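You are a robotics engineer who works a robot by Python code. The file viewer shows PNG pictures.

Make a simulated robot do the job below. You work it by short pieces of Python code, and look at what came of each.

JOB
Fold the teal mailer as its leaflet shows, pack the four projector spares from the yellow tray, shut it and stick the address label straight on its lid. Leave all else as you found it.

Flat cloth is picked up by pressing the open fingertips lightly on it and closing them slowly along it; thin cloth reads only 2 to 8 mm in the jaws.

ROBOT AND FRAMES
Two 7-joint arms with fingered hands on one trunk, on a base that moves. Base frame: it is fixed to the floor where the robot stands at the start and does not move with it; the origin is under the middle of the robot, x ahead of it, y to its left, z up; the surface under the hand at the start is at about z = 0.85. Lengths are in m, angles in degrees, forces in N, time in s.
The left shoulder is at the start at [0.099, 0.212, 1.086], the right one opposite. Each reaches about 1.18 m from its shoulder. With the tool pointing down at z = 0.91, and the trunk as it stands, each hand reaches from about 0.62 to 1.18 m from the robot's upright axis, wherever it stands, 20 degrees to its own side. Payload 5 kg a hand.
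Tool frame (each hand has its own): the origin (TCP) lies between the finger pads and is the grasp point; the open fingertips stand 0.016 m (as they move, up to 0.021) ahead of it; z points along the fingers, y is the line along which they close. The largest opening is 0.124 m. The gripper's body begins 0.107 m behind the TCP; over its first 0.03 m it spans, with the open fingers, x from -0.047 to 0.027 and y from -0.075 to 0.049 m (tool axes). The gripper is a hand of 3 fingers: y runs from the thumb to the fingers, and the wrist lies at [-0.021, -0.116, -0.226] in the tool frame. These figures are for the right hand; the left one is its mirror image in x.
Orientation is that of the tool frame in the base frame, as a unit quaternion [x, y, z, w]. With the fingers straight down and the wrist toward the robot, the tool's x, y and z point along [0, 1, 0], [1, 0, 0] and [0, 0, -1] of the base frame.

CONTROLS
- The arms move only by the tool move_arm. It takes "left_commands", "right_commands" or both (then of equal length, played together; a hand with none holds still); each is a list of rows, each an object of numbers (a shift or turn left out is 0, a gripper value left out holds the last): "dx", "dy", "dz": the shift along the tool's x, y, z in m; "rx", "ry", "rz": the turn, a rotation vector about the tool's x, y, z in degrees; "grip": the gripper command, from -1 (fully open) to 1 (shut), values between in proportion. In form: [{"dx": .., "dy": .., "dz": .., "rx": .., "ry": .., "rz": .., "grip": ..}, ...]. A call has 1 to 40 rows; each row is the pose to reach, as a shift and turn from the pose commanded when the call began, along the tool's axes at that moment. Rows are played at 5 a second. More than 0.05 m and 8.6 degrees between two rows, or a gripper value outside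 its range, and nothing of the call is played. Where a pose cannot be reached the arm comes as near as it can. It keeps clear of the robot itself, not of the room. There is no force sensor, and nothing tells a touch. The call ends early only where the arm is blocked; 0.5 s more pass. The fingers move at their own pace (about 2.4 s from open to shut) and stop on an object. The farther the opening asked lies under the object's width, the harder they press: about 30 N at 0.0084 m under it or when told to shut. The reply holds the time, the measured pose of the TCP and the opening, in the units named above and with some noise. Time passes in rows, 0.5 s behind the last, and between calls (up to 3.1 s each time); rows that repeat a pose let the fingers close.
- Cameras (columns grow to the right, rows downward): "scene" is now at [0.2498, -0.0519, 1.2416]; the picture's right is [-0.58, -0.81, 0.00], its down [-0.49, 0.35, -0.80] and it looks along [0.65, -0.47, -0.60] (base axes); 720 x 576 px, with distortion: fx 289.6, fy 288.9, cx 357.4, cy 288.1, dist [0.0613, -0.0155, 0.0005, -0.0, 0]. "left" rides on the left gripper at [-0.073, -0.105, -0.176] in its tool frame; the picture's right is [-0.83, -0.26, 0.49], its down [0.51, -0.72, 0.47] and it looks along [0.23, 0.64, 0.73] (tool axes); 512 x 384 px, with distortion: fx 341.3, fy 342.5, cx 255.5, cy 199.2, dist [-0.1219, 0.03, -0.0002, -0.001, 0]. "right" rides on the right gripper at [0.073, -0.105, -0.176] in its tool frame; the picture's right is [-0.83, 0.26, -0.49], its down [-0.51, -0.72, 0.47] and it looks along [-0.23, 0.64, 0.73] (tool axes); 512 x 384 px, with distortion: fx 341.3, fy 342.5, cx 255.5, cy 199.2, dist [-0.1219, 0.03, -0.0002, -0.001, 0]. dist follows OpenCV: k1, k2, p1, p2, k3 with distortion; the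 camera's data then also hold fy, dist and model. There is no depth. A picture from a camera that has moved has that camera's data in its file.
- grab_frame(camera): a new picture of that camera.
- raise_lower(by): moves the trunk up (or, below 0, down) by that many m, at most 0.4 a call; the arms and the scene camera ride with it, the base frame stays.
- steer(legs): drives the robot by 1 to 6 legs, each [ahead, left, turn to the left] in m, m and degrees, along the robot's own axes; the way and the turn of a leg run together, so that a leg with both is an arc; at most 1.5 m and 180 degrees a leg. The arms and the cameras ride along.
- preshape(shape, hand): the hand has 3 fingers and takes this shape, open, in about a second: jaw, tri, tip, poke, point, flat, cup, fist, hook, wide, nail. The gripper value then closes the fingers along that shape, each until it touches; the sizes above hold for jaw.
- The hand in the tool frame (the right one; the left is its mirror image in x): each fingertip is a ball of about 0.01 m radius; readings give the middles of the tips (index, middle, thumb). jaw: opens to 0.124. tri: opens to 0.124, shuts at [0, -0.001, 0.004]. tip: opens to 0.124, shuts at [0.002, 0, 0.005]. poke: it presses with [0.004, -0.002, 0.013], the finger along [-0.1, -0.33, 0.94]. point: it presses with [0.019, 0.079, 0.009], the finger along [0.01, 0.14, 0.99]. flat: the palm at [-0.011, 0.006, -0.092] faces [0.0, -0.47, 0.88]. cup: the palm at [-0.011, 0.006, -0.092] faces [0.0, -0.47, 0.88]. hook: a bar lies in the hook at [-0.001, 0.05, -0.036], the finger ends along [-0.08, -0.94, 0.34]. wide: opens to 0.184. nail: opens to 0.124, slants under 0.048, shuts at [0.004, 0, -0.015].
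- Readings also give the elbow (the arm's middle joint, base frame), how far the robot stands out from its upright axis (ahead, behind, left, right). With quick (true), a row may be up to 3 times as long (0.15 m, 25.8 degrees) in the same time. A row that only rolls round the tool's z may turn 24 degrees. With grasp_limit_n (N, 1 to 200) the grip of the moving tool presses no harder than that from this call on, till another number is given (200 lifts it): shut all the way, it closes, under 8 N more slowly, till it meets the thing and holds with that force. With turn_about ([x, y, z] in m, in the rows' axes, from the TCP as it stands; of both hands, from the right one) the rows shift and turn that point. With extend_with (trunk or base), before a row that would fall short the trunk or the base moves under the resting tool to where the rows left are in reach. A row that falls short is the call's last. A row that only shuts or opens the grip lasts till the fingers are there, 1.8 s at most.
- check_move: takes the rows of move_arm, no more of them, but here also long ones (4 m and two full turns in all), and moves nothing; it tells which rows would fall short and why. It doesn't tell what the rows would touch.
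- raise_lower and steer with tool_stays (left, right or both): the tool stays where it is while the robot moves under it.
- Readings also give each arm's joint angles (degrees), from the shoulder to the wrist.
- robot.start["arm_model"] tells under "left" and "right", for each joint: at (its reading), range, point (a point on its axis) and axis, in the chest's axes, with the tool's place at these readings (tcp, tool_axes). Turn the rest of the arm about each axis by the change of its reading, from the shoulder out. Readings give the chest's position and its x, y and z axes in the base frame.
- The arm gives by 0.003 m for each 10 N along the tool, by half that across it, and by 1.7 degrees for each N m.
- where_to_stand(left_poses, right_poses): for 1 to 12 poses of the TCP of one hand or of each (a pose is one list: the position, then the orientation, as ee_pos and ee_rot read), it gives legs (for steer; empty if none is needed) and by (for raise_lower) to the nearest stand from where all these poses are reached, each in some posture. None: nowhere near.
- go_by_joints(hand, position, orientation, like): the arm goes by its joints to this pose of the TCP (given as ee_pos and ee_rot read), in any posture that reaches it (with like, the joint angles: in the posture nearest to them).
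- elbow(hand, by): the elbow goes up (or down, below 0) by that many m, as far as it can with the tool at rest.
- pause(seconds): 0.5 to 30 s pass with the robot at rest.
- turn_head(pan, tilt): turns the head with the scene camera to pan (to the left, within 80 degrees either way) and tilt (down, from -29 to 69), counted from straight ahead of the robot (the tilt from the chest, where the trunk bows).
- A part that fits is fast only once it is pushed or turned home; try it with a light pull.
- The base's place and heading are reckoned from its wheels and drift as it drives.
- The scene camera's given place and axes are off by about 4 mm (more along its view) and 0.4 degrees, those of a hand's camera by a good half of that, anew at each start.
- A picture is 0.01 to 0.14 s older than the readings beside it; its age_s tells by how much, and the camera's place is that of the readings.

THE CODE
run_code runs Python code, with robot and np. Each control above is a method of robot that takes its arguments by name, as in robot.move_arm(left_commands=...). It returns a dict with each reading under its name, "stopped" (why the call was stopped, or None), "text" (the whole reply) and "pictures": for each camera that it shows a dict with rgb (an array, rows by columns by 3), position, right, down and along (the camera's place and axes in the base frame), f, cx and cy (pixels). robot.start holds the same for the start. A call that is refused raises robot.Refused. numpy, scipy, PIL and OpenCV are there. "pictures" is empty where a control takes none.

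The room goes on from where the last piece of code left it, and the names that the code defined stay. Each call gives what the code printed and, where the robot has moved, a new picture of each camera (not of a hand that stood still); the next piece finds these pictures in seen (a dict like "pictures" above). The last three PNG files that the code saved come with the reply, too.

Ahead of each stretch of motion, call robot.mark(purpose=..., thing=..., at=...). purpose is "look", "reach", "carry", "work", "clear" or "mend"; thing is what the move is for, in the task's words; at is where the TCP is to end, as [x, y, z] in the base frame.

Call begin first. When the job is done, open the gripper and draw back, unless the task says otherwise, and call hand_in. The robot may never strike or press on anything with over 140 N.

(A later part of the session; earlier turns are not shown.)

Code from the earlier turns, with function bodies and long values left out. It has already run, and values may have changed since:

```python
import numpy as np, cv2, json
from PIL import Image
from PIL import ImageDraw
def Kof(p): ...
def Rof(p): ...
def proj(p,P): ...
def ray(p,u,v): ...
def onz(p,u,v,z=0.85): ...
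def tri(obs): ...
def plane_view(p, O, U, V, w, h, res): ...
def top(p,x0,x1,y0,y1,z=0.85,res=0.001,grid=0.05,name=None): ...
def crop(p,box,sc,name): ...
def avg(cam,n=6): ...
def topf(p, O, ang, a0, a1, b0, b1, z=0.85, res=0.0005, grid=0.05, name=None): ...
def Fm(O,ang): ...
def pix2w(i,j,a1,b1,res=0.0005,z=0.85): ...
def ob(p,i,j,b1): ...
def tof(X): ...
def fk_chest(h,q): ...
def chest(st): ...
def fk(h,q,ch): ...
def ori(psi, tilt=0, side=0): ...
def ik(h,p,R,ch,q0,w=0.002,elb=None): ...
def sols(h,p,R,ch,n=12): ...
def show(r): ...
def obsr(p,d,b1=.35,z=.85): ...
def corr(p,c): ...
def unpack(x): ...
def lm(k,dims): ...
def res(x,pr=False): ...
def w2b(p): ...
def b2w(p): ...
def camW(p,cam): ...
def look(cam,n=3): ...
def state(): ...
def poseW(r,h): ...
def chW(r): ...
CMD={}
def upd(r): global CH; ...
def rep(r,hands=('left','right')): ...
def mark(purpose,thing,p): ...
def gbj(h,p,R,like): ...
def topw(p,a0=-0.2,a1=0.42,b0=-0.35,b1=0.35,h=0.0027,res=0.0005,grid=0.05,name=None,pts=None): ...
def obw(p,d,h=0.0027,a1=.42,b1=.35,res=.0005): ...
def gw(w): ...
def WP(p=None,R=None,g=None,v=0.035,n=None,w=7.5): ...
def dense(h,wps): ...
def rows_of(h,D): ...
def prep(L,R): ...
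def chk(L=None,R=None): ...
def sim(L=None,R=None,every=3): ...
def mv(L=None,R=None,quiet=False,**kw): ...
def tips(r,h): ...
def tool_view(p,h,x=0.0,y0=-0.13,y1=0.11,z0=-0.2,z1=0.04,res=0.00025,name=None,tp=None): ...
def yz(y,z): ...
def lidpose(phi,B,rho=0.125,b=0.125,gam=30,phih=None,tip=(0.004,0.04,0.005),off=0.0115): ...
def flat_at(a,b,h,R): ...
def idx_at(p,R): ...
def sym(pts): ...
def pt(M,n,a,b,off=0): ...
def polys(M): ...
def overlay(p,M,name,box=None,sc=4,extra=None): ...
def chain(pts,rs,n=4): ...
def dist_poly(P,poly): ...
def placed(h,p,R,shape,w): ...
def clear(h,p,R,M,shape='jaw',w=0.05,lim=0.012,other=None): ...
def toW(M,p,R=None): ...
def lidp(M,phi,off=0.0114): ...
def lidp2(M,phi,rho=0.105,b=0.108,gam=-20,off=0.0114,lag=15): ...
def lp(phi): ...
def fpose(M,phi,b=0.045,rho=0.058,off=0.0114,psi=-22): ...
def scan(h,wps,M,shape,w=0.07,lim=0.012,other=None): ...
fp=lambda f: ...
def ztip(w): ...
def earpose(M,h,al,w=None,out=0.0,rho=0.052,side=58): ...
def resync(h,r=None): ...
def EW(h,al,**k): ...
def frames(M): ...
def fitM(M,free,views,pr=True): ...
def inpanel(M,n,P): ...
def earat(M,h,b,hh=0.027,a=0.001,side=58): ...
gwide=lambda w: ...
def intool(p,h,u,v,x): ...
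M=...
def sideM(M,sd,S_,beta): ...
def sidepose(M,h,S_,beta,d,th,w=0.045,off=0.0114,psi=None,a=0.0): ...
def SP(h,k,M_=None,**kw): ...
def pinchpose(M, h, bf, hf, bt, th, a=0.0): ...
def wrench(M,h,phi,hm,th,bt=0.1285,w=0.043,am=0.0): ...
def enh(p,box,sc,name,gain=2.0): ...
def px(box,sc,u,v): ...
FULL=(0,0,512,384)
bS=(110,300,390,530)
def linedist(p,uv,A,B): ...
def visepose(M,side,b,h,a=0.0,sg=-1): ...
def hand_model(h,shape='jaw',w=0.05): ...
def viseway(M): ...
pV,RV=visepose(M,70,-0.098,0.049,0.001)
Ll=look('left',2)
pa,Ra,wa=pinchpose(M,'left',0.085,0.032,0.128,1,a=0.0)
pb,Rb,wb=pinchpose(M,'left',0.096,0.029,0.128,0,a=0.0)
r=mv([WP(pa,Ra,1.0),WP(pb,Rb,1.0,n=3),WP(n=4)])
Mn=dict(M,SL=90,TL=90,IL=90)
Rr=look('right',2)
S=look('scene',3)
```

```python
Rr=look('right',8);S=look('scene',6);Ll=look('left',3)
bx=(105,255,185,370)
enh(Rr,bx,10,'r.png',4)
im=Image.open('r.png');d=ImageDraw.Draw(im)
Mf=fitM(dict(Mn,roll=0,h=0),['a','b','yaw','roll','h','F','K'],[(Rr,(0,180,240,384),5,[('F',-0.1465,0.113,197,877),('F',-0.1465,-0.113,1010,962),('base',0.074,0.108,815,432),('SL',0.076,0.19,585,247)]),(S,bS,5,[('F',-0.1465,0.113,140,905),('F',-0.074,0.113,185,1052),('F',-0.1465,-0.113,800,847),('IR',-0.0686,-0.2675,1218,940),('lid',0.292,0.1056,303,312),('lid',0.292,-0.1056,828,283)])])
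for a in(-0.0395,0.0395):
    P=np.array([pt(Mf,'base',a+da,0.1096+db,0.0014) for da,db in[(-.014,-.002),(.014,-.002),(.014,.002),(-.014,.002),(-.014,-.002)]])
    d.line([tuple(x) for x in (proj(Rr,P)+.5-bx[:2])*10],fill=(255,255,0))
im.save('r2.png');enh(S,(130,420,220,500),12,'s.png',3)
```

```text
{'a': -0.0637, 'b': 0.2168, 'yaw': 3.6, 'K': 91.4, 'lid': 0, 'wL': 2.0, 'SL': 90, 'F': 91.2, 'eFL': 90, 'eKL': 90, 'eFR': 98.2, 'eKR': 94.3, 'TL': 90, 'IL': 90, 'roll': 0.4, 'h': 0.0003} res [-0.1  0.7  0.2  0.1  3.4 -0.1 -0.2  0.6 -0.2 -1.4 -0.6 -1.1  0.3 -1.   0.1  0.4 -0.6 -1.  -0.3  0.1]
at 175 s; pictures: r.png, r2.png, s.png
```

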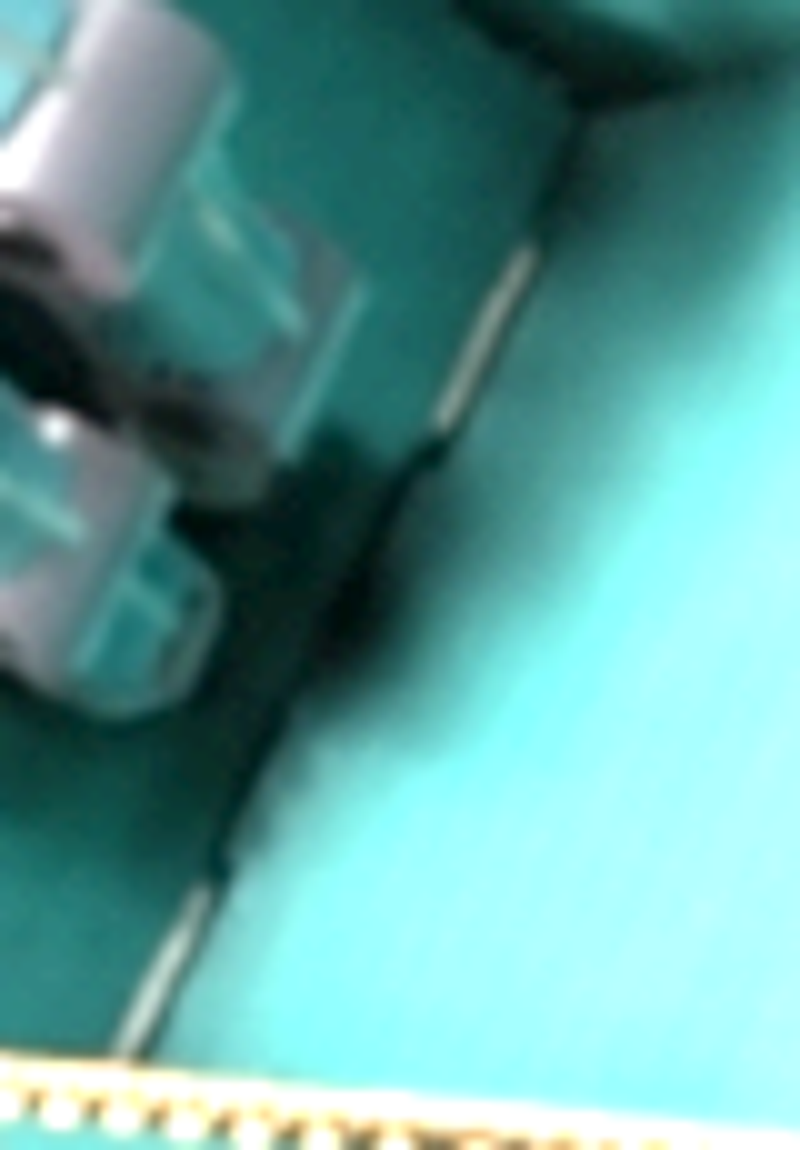

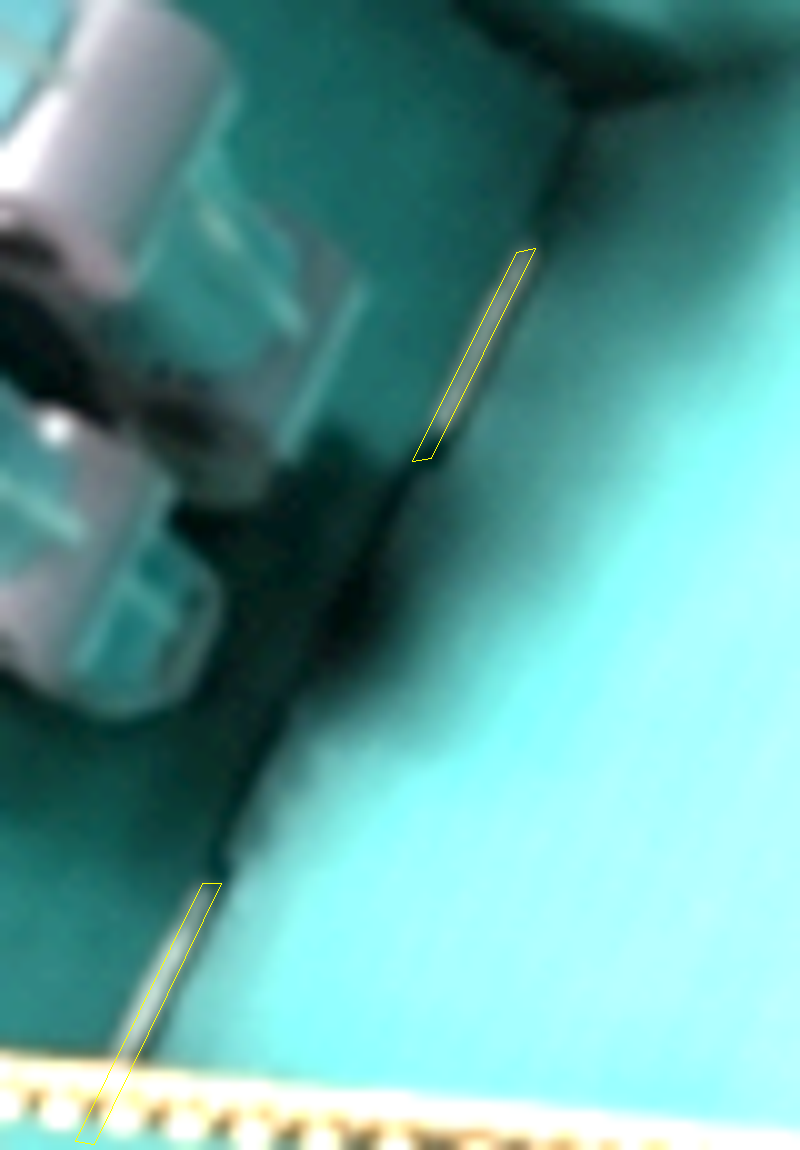

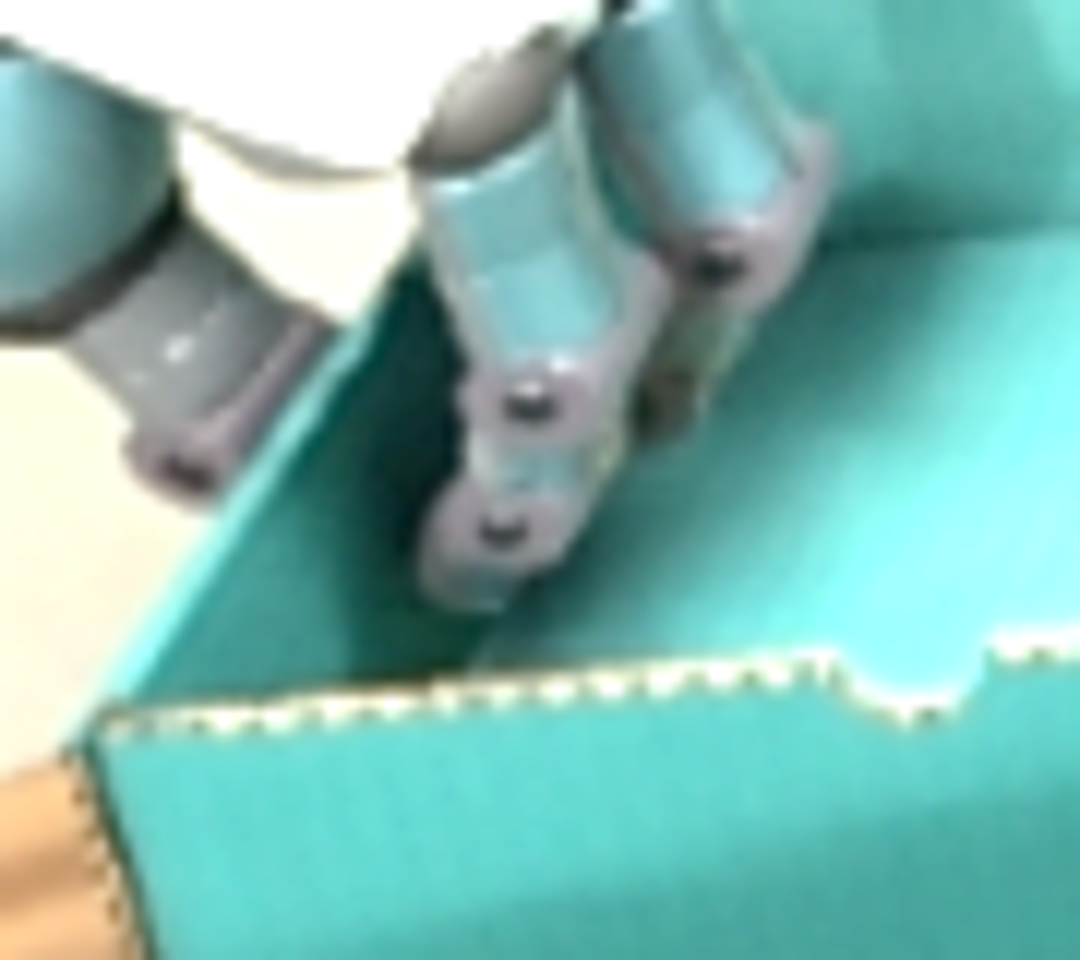

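```python
M.update(a=-0.0642,b=0.216,yaw=3.4)
pc,Rc=CMD['left']
mark('clear','left inner side wall',pc+[0,0.001,0.004])
r=mv([WP(pc+[0,0.001,0.004],None,gwide(0.04)),WP(n=2)])
print(r['left_fingertips'])
Rr=look('right',6);S=look('scene',3)
enh(Rr,bx,10,'r.png',4);overlay(S,dict(M,SL=90,TL=90,IL=90),'s.png',box=bS,sc=5)
```

```text
t 177.0 stopped None
  left [-0.0754  0.3273  0.0387] err mm [-1.5  0.3  0.7] deg [-0.2  0.2 -0.2] w 0.0403 q [62, 52, -20, 91, 94, -95, -66] elb [-0.48  0.52  0.15]
  right [-0.0573  0.1178  0.0497] err mm [0.  1.3 0.7] deg [ 0.2 -0.3 -0.2] w 0.1454 q [71, 31, -66, 106, 28, -24, 102] elb [-0.38 -0.49  0.08]
[[-0.0094, 0.03, 0.0053], [0.016, 0.0307, 0.0046], [0.0007, -0.0302, 0.0033]]
s.png box (110, 300, 390, 530) sc 5
at 177 s; pictures: scene, left, r.png, s.png
```

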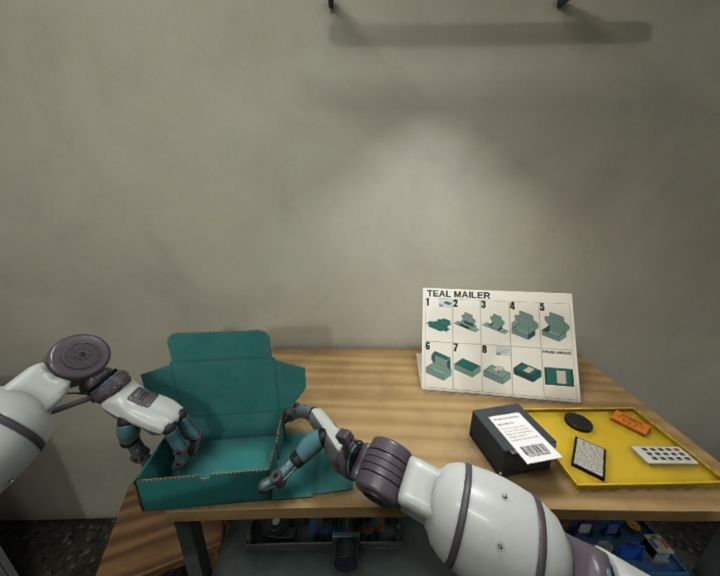

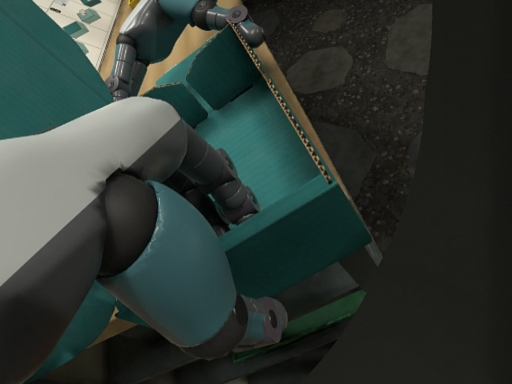

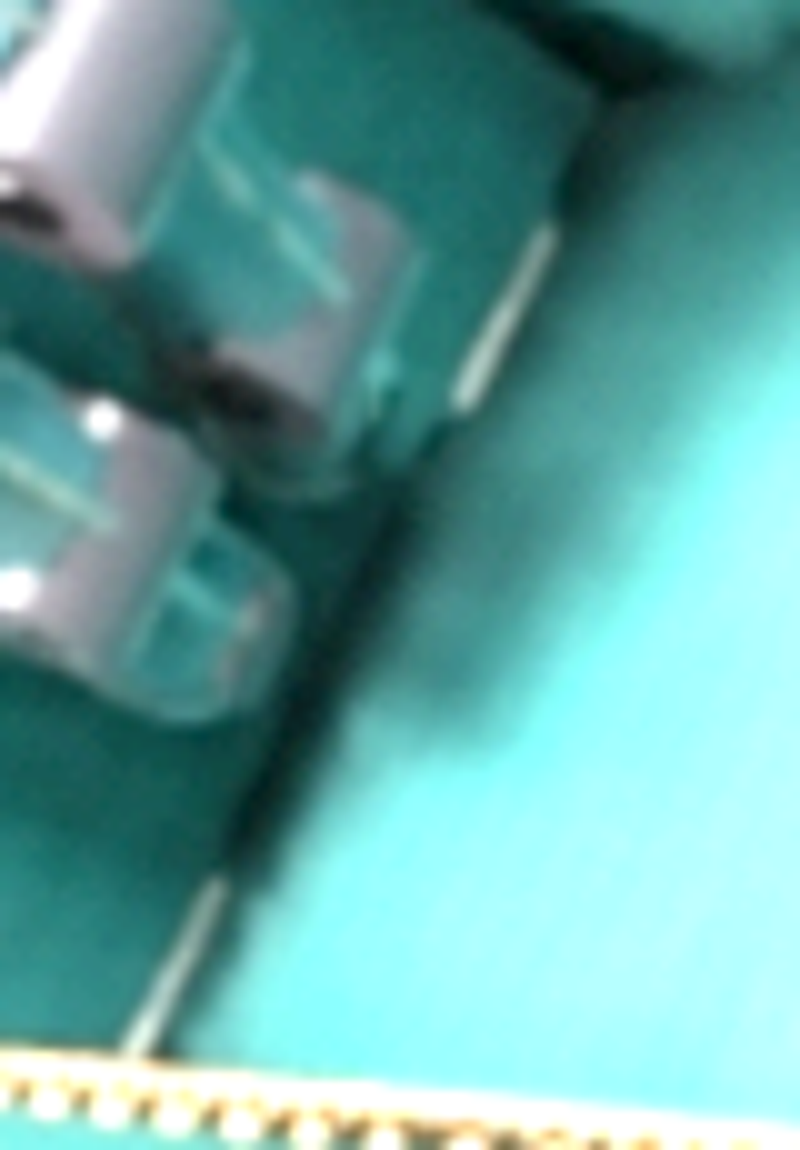

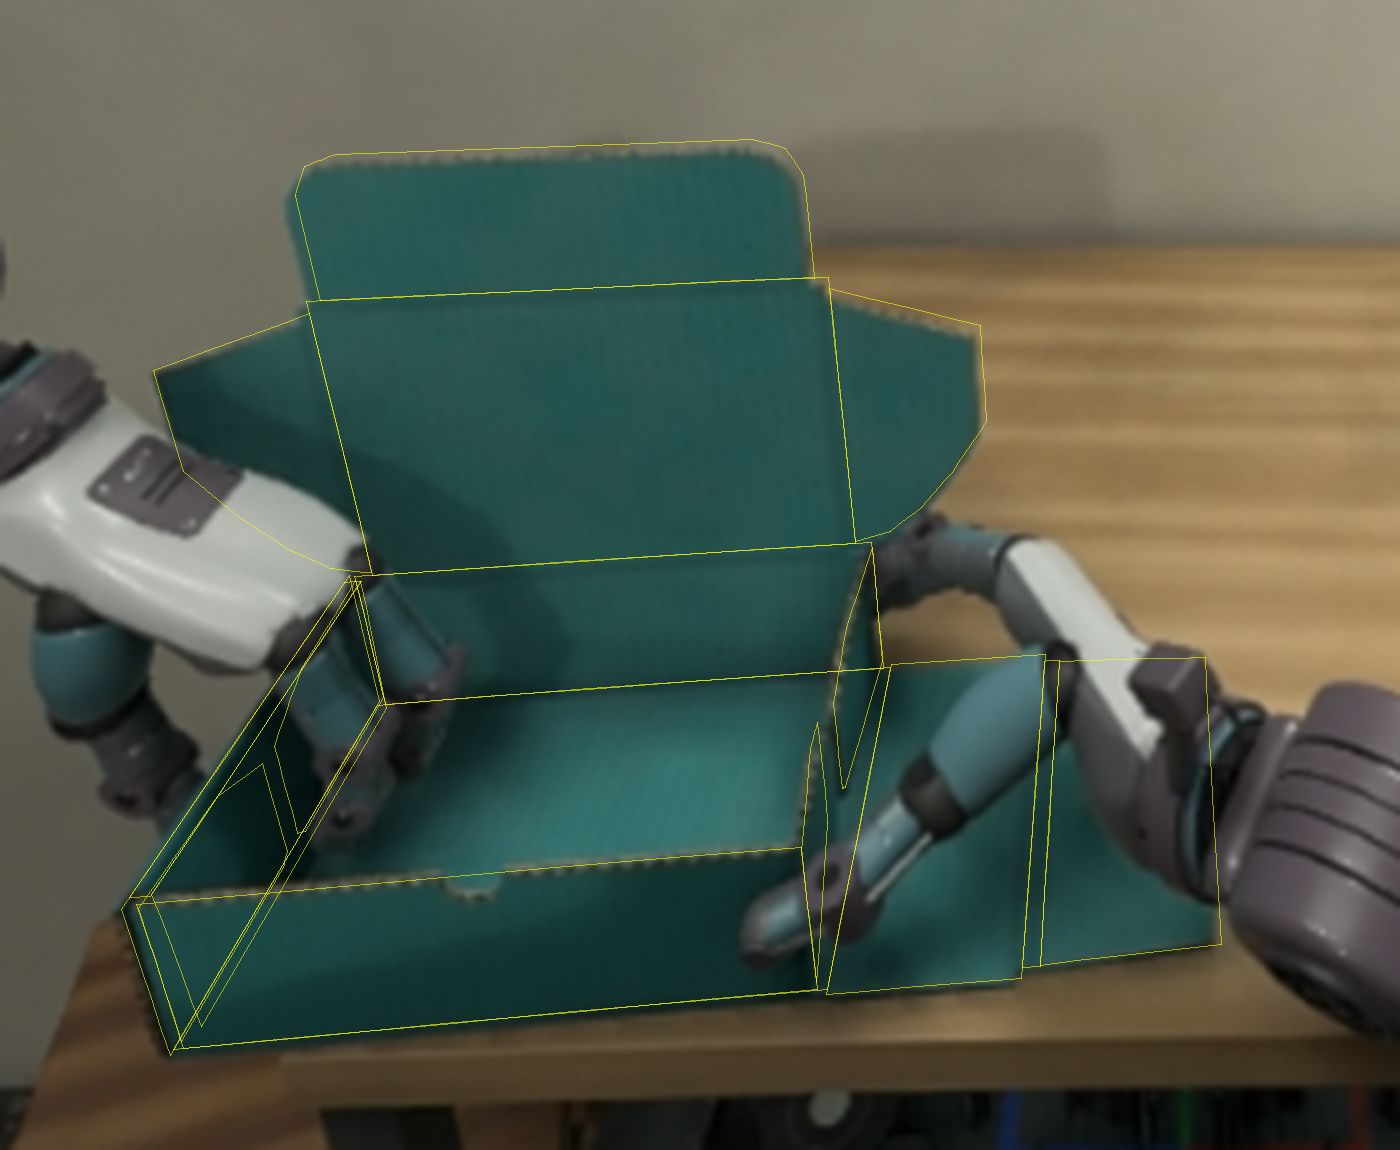

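```python
S=look('scene',10);Rr=look('right',8);Ll=look('left',4)
enh(S,(130,420,220,500),12,'s.png',3);enh(Rr,(0,180,300,384),4.5,'r.png',3);enh(Ll,(180,0,400,300),4,'l.png',2)
```

```text
at 177 s; pictures: s.png, r.png, l.png
```

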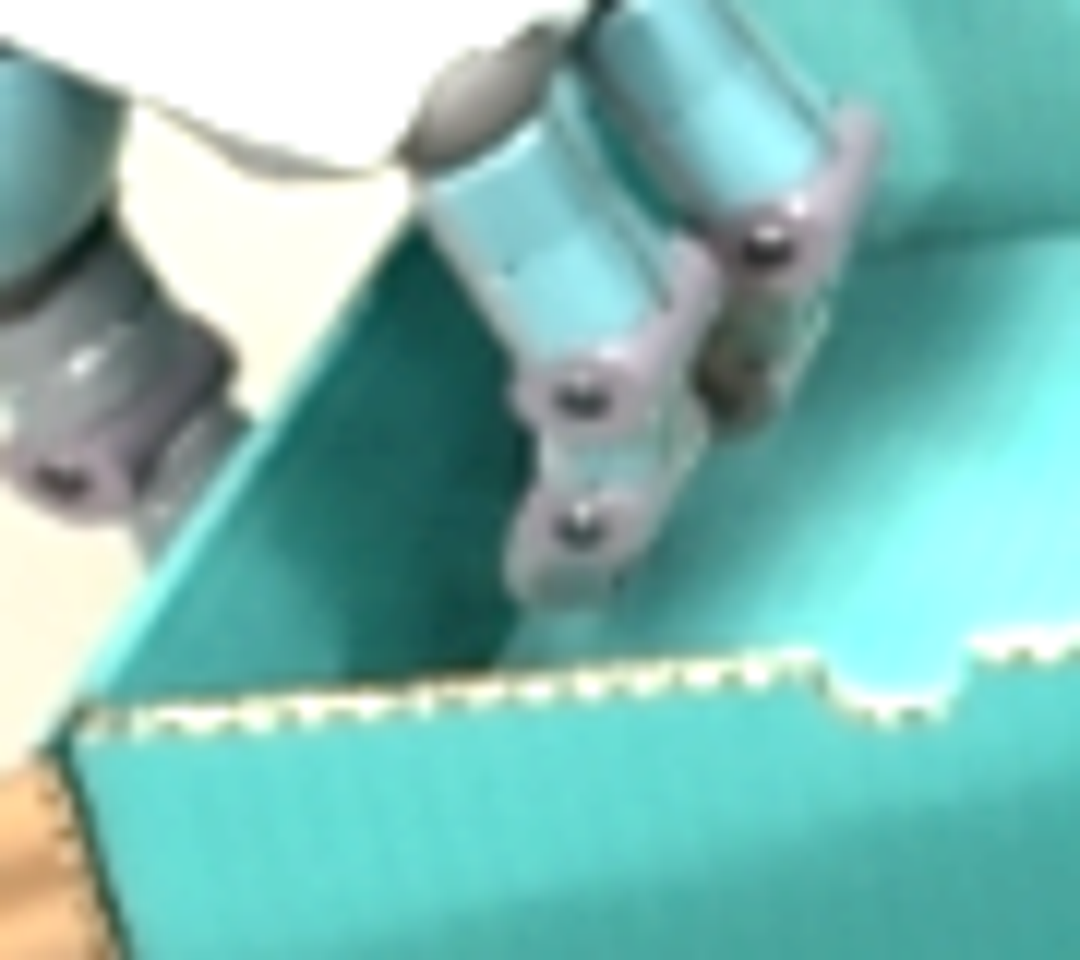

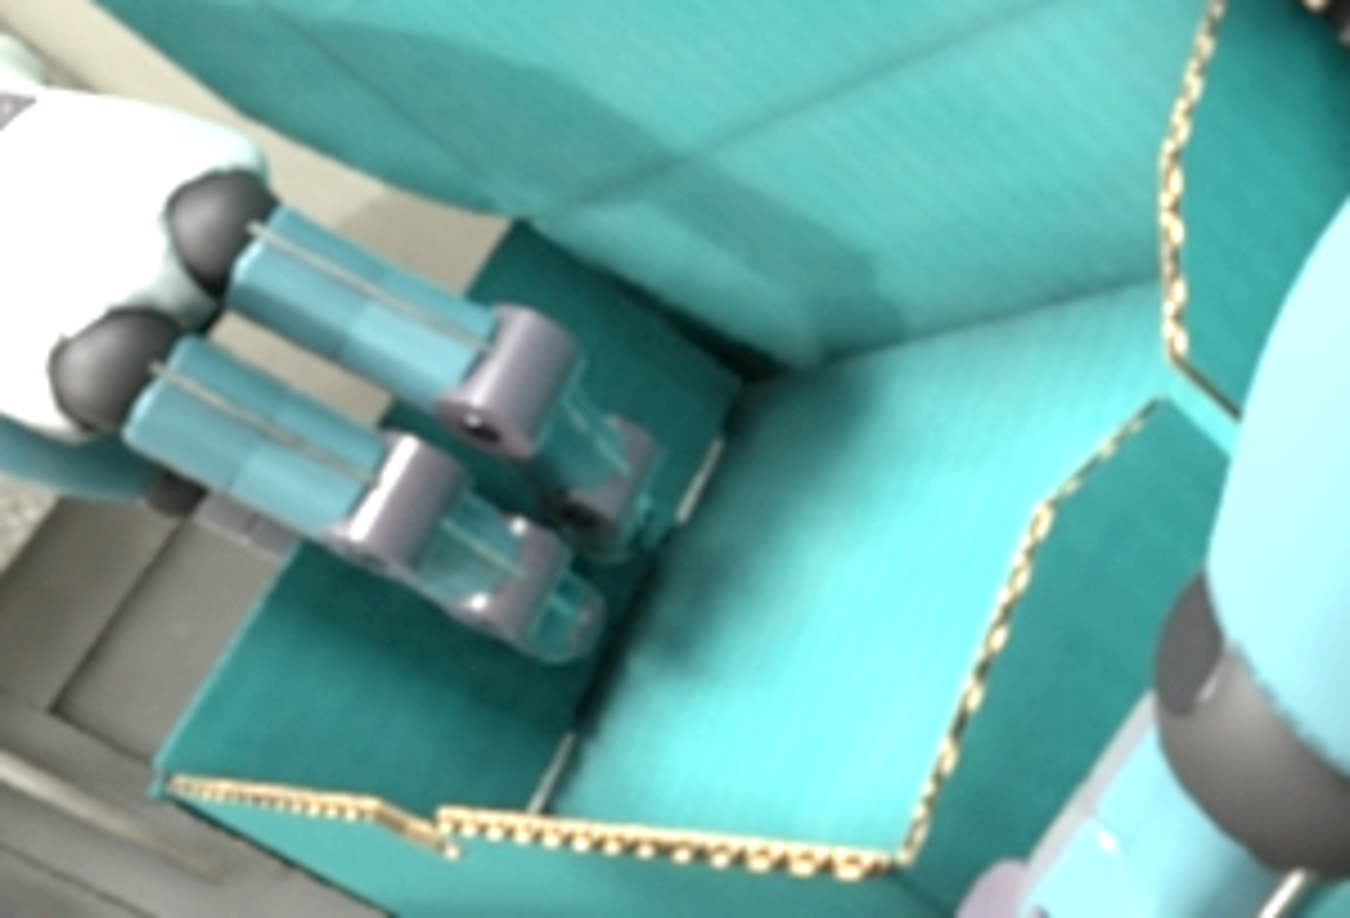

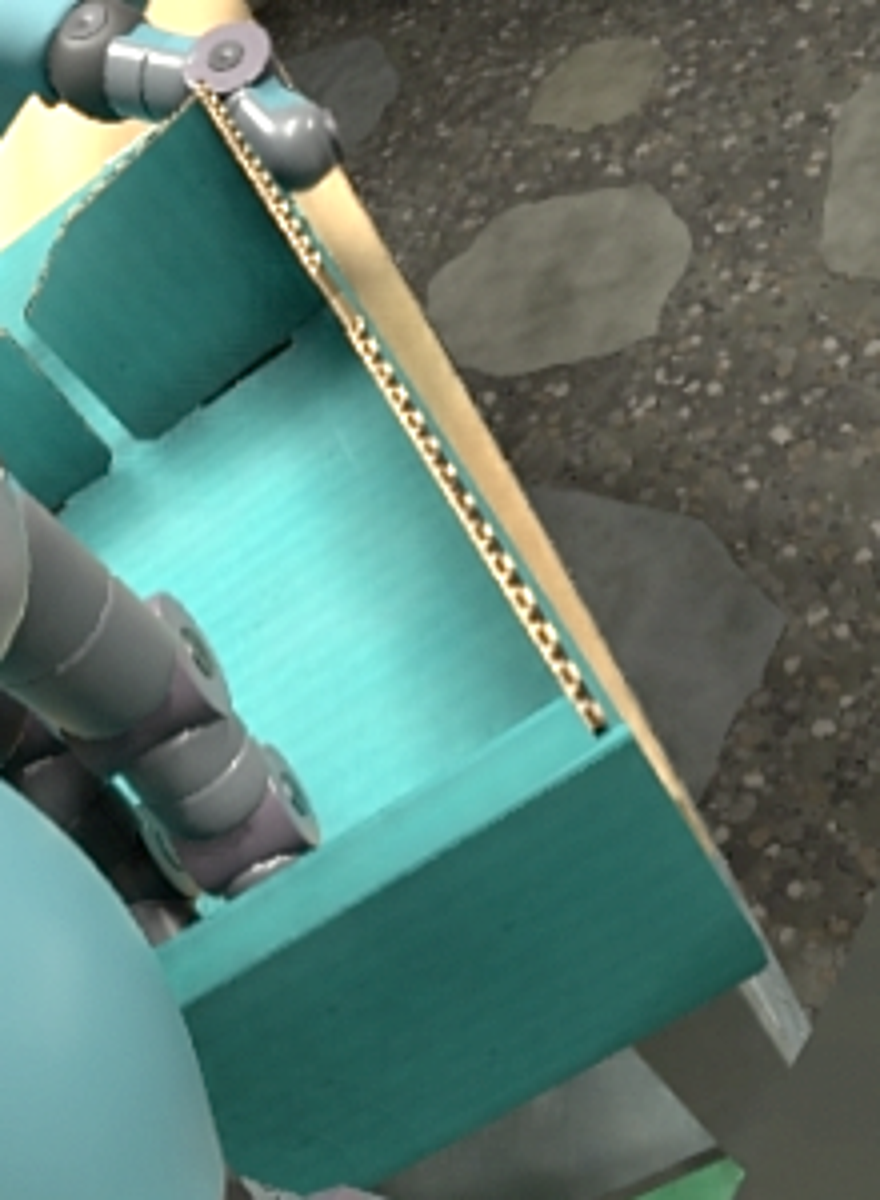

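```python
Mn=dict(M,SL=90,TL=90,IL=90,F=91,K=91)
bR=(0,180,300,384);bL=(180,0,400,300);bS2=(130,420,220,500)
views=[(Rr,bR,4.5,[('F',-0.1465,0.113,172,783),('F',-0.1465,-0.113,905,860),('SL',0.076,0.19,513,222),('SL',-0.076,0.19,153,790),('F',-0.1465,0.0145,378,805),('F',-0.1465,-0.0145,440,817)]),
 (Ll,bL,4,[('F',-0.1465,0.113,600,727),('F',-0.1465,-0.113,202,88),('SL',-0.076,0.19,628,730),('F',-0.1465,0.0145,357,318),('F',-0.1465,-0.0145,317,262)]),
 (S,bS2,12,[('F',-0.1465,0.113,88,725),('F',-0.1465,0.0145,818,660),('F',-0.1465,-0.0145,975,648)])]
Mf=fitM(Mn,['a','b','yaw','F','SL'],views)
print('seen back tab centre',px(bx,10,506,320),'back corner',px(bx,10,598,103),'front tab end',px(bx,10,220,880),'scene edge',px(bS2,12,497,665),px(bS2,12,522,618))
for T_,I_ in[(90,90),(90,93),(85,95),(80,98),(85,90),(80,92),(75,97),(70,98),(70,90)]:
    m=dict(Mf,TL=T_,IL=I_)
    P=np.array([pt(m,'IL',0.0395,0.270,0),pt(m,'IL',0.0686,0.2675,-0.0014),pt(m,'IL',-0.028,0.270,0)])
    e=proj(S,np.array([pt(m,'IL',a,0.2675,-0.0014) for a in np.linspace(-0.03,0.03,50)]))
    print(T_,I_,proj(Rr,P).round(1).tolist(),'scene x at y=475:',np.interp(475,e[::-1,1],e[::-1,0]).round(1),'h',P[0][2].round(4))
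```

```text
{'a': -0.0632, 'b': 0.2185, 'yaw': 3.6, 'K': 91, 'lid': 0, 'wL': 2.0, 'SL': 89.7, 'F': 90.6, 'eFL': 90, 'eKL': 90, 'eFR': 98.2, 'eKR': 94.3, 'TL': 90, 'IL': 90} res [ 1.3  1.1 -0.4  0.1  3.2 -1.5  1.4  1.8 -0.2  1.4  4.4  0.7  0.  -0.2 -2.1 -1.3  0.6  0.3  0.3  5.1 -1.6  0.5 -0.7 -0.3 -2.1 -0.3  1.8 -0.8]
seen back tab centre (155.1, 286.5) back corner (164.3, 264.8) front tab end (126.5, 342.5) scene edge (170.91666666666666, 474.9166666666667) (173.0, 471.0)
90 90 [[153.6, 288.2], [163.1, 266.0], [126.5, 343.7]] scene x at y=475: 166.6 h 0.0019
90 93 [[151.8, 288.5], [161.4, 266.4], [124.6, 343.7]] scene x at y=475: 164.8 h 0.002
85 95 [[153.2, 288.0], [162.7, 265.7], [126.0, 343.5]] scene x at y=475: 166.4 h 0.0025
80 98 [[154.0, 287.4], [163.4, 265.1], [126.6, 343.2]] scene x at y=475: 167.4 h 0.0032
85 90 [[156.1, 287.2], [165.4, 264.7], [128.8, 343.4]] scene x at y=475: 169.3 h 0.0029
80 92 [[157.2, 286.4], [166.5, 263.8], [129.8, 342.9]] scene x at y=475: 170.8 h 0.0039
75 97 [[156.7, 286.2], [166.0, 263.5], [129.3, 342.7]] scene x at y=475: 170.5 h 0.0045
70 98 [[158.1, 285.0], [167.4, 262.2], [130.5, 342.1]] scene x at y=475: 172.4 h 0.006
70 90 [[161.2, 282.7], [170.2, 259.4], [133.2, 340.8]] scene x at y=475: 176.2 h 0.0089
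at 177 s; pictures: none, as the robot has not moved
```

```python
M.update(a=-0.0638,b=0.2172,yaw=3.4,F=91,K=91,SL=90,TL=90,IL=90)
def topP(M,h,bf,hf,w=0.04,a=0.0,th=0):
    sg=1 if h=='left' else -1
    c,R=toW(M,[a,sg*bf,hf],ori(-sg*90,th));return c-R@[sg*0.0035,w/2+0.01,0.005],R
LW=[WP(*topP(M,'left',0.082,0.065)),WP(*topP(M,'left',0.088,0.090)),WP(*topP(M,'left',0.1075,0.094)),WP(*topP(M,'left',0.1075,0.085)),WP(*topP(M,'left',0.1075,0.0745),n=3),WP(n=1)]
scan('left',LW,M,'wide',0.04,0.003)
mark('work','left inner side wall',LW[-2]['p'])
r=mv(LW)
print(r['left_fingertips']);print(tips(r,'left')-[M['a'],M['b'],0])
Rr=look('right',6)
enh(Rr,bx,10,'r.png',4)
```

```text
left 3 [('index', 'SL', 2), ('index', 'TL', -1), ('index', 'IL', -1), ('middle', 'SL', 2), ('middle', 'TL', -1), ('middle', 'IL', -1)]
left 4 [('index', 'SL', 0), ('index', 'TL', -5), ('index', 'IL', -5), ('middle', 'SL', 0), ('middle', 'TL', -5), ('middle', 'IL', -5)]
left 5 [('index', 'SL', -2), ('index', 'TL', -8), ('index', 'IL', -8), ('middle', 'SL', -2), ('middle', 'TL', -8), ('middle', 'IL', -8)]
left 6 [('index', 'eFL', 2), ('index', 'SL', -2), ('index', 'TL', -9), ('index', 'IL', -9), ('middle', 'eKL', 1), ('middle', 'SL', -2), ('middle', 'TL', -9), ('middle', 'IL', -9)]
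left 7 [('index', 'eFL', 2), ('index', 'SL', -2), ('index', 'TL', -9), ('index', 'IL', -9), ('middle', 'eKL', 1), ('middle', 'SL', -2), ('middle', 'TL', -9), ('middle', 'IL', -9)]
t 179.0 stopped None
  left [-0.0755  0.3534  0.0914] err mm [-0.  -0.8 11.9] deg [-1.1 -0.9  0. ] w 0.04 q [64, 55, -18, 91, 97, -97, -65] elb [-0.48  0.53  0.17]
  right [-0.0582  0.1167  0.0502] err mm [-0.8  0.3  1.2] deg [ 0.1 -0.4 -0.4] w 0.1452 q [70, 31, -66, 106, 28, -24, 101] elb [-0.38 -0.49  0.08]
[[-0.0094, 0.03, 0.0053], [0.0155, 0.0256, 0.0036], [0.002, -0.0313, 0.0039]]
[[-0.0192  0.1056  0.0866]
 [ 0.0054  0.1116  0.0885]
 [-0.0115  0.1675  0.0869]]
at 179 s; pictures: scene, left, r.png
```

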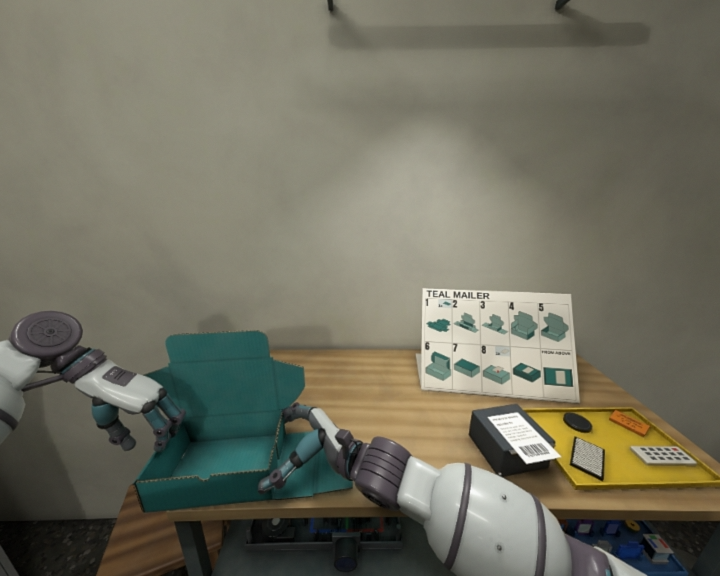

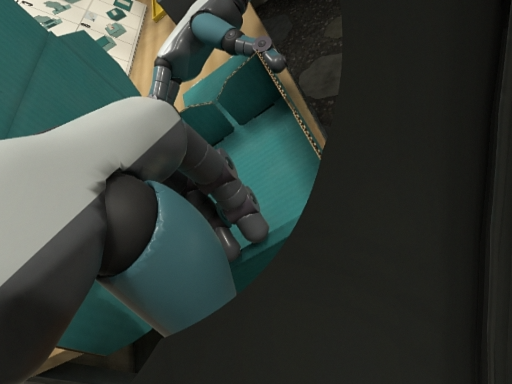

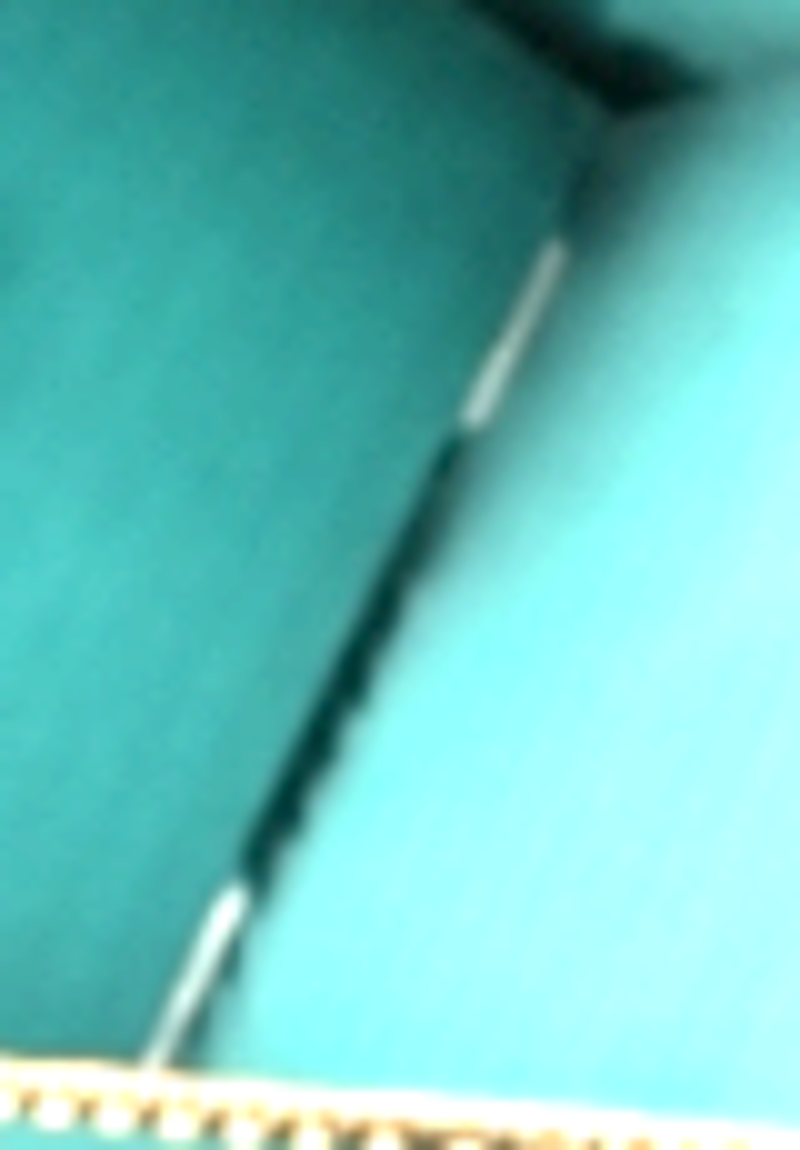

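```python
IM={'press':Rr}
def pinchP(M,h,hh,th=0,b=0.1128,a=0.0):
    sg=1 if h=='left' else -1
    c,R=toW(M,[a,sg*b,hh],ori(-sg*90,th));return c-R@[sg*0.0035,0,0.003],R
LW=[WP(*topP(M,'left',0.1065,0.092)),WP(*topP(M,'left',0.086,0.090)),WP(*pinchP(M,'left',0.06,5)),WP(*pinchP(M,'left',0.026,7))]
chk(LW+[WP(*pinchP(M,'left',0.022,-10))])
mark('mend','left inner side wall',LW[-1]['p'])
r=mv(LW,[WP(n=2),WP(g=gwide(0.1435))])
print(r['right_fingertips'],tips(r,'left')-[M['a'],M['b'],0])
IM['free']=Rr=look('right',6)
enh(Rr,bx,10,'r.png',4)
```

```text
7 rows: every row is in reach
left fingertips at the last pose, as now bent (base frame): [[0.752, 0.125, 0.865], [0.776, 0.122, 0.868], [0.777, 0.18, 0.876]]
t 180.3 stopped None
  left [-0.0739  0.3302  0.0289] err mm [ 0.1  0.2 -0.1] deg [-0.1  0.2  0.1] w 0.0409 q [59, 52, -17, 88, 99, -93, -70] elb [-0.49  0.52  0.14]
  right [-0.0578  0.1163  0.0494] err mm [-0.5 -0.1  0.4] deg [ 0.2 -0.2 -0.1] w 0.1479 q [71, 31, -66, 106, 28, -24, 101] elb [-0.38 -0.49  0.08]
[[0.0095, 0.0805, -0.0023], [-0.0145, 0.0809, -0.0014], [-0.0001, -0.0859, -0.0053]] [[-0.0177  0.082   0.0274]
 [ 0.0071  0.0831  0.0275]
 [-0.01    0.1436  0.0212]]
at 180 s; pictures: scene, left, r.png
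```

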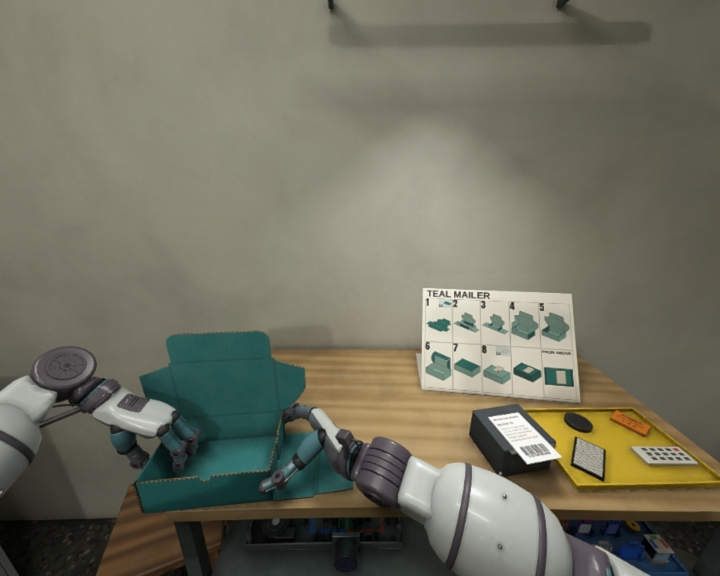

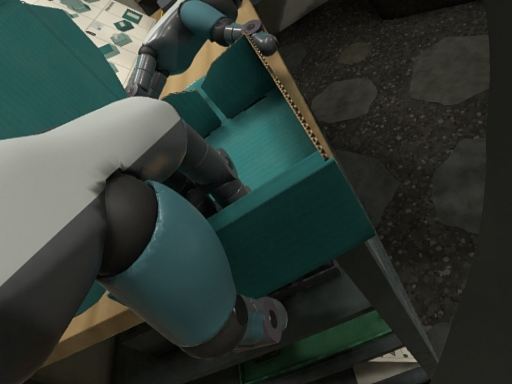

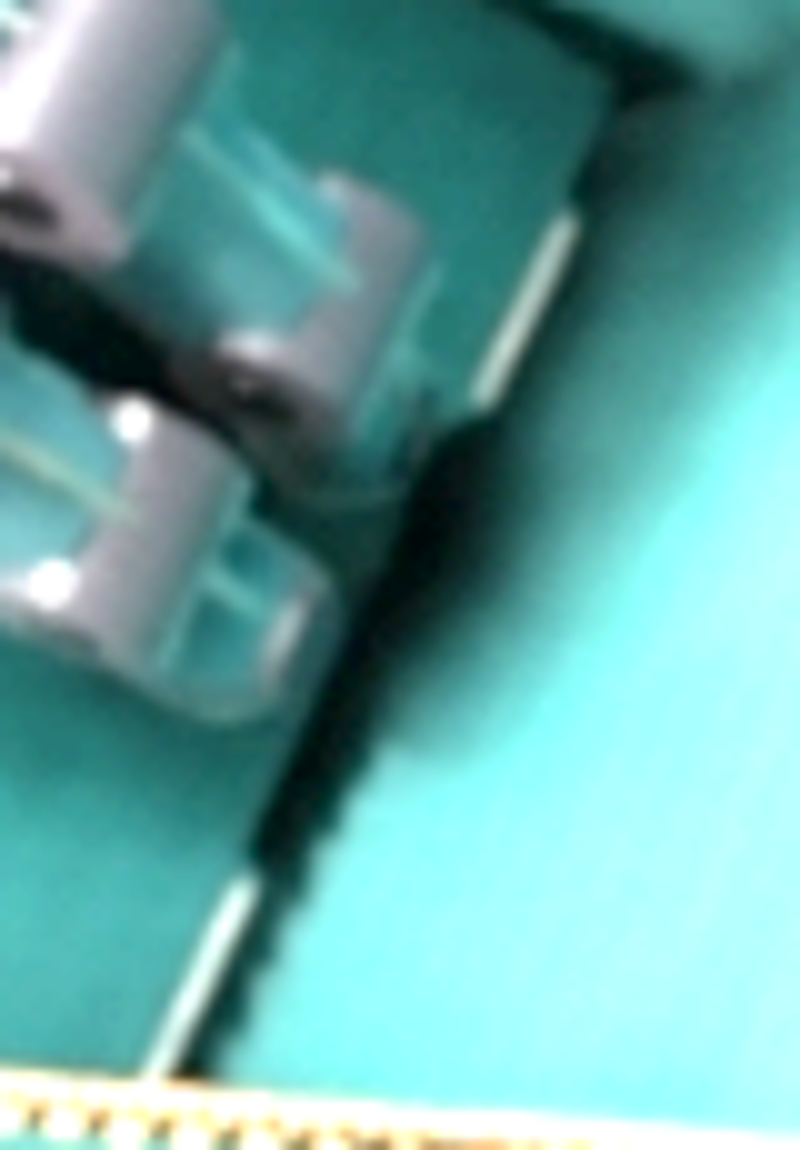

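```python
r=mv([WP(g=1.0),WP(n=5)])
print(r['left_fingertips'],tips(r,'left')-[M['a'],M['b'],0])
IM['pinch2']=Rr=look('right',6)
enh(Rr,bx,10,'r.png',4)
```

```text
t 183.3 stopped None
  left [-0.0742  0.3327  0.0278] err mm [-0.2  2.8 -1.2] deg [0.1 0.2 0.1] w 0.0173 q [59, 52, -17, 88, 98, -93, -70] elb [-0.49  0.52  0.13]
  right [-0.0581  0.1147  0.0502] err mm [-0.8 -1.7  1.2] deg [ 0.1 -0.1 -0. ] w 0.1464 q [71, 31, -66, 106, 28, -24, 101] elb [-0.38 -0.5   0.08]
[[-0.0075, 0.0186, 0.0029], [0.0149, 0.0205, 0.0036], [0.0002, -0.006, 0.0013]] [[-0.0167  0.0963  0.0272]
 [ 0.0058  0.0957  0.0266]
 [-0.0105  0.1213  0.0258]]
at 183 s; pictures: scene, left, r.png
```

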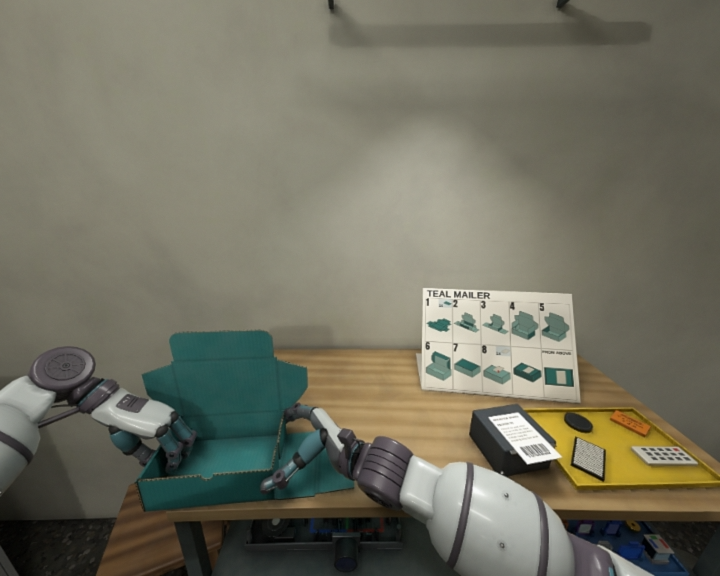

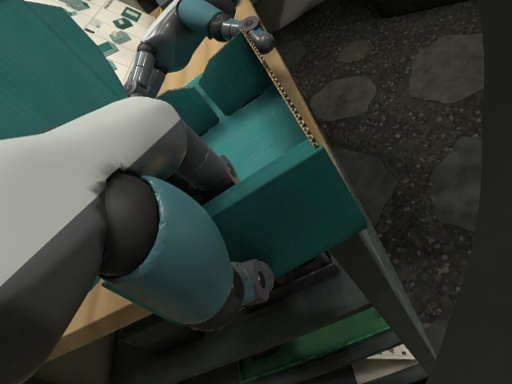

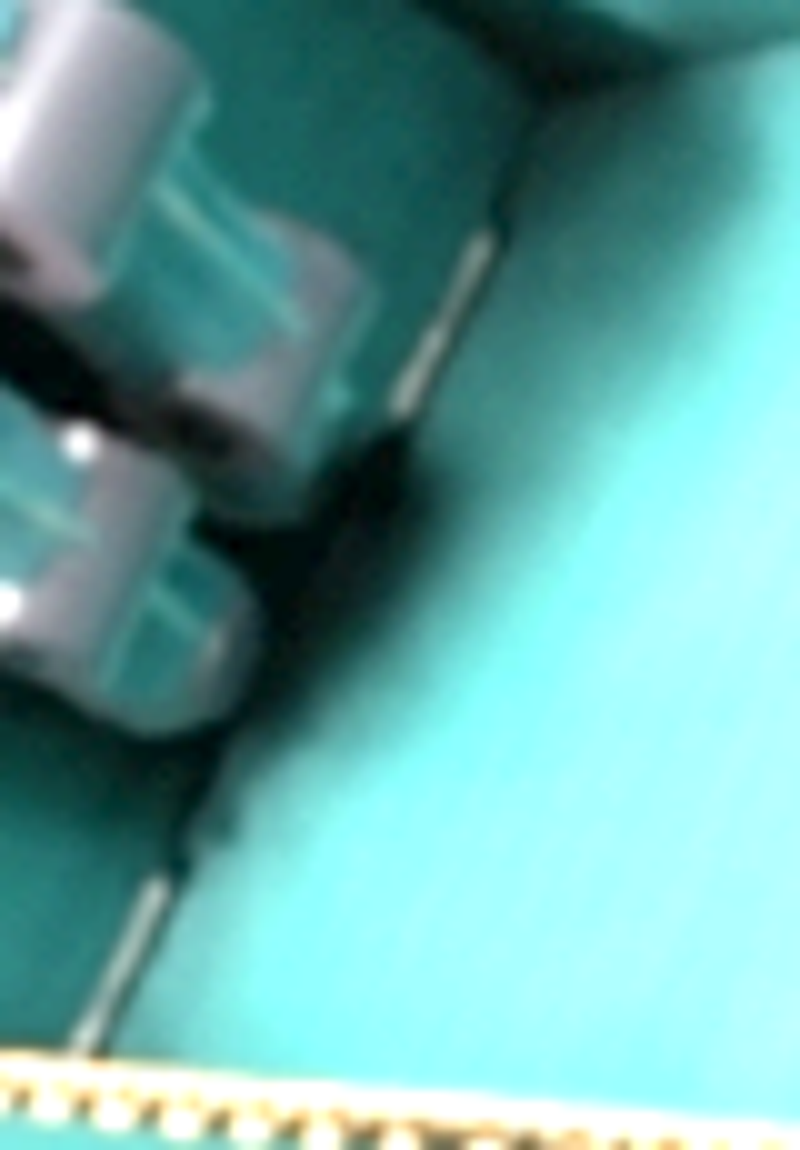

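```python
pc,Rc=CMD['left'];c=pc+Rc@[0.0035,0.007,0.003]
R2=toW(M,[0,0,0],ori(-90,-10))[1]
p2=c+[0,0.002,-0.003]-R2@[0.0035,0.007,0.003]
mark('work','left inner side wall',p2)
r=mv([WP(p2,R2,n=4),WP(n=1)])
print(r['left_fingertips'],tips(r,'left')-[M['a'],M['b'],0])
IM['shear']=Rr=look('right',6)
enh(Rr,bx,10,'r.png',4)
```

```text
t 184.6 stopped None
  left [-0.073   0.3319  0.0278] err mm [ 0.9  0.9 -0.2] deg [-0.3  0.2 -0. ] w 0.0129 q [64, 53, -25, 94, 86, -96, -62] elb [-0.47  0.52  0.16]
  right [-0.058   0.1146  0.0502] err mm [-0.6 -1.8  1.2] deg [ 0.1 -0.1 -0. ] w 0.1464 q [71, 31, -66, 106, 28, -24, 101] elb [-0.38 -0.5   0.08]
[[-0.0086, 0.0169, 0.0031], [0.0161, 0.0179, 0.002], [-0.0001, -0.007, 0.0024]] [[-0.0169  0.0981  0.0219]
 [ 0.0078  0.0983  0.0228]
 [-0.0098  0.122   0.0266]]
at 185 s; pictures: scene, left, r.png
```

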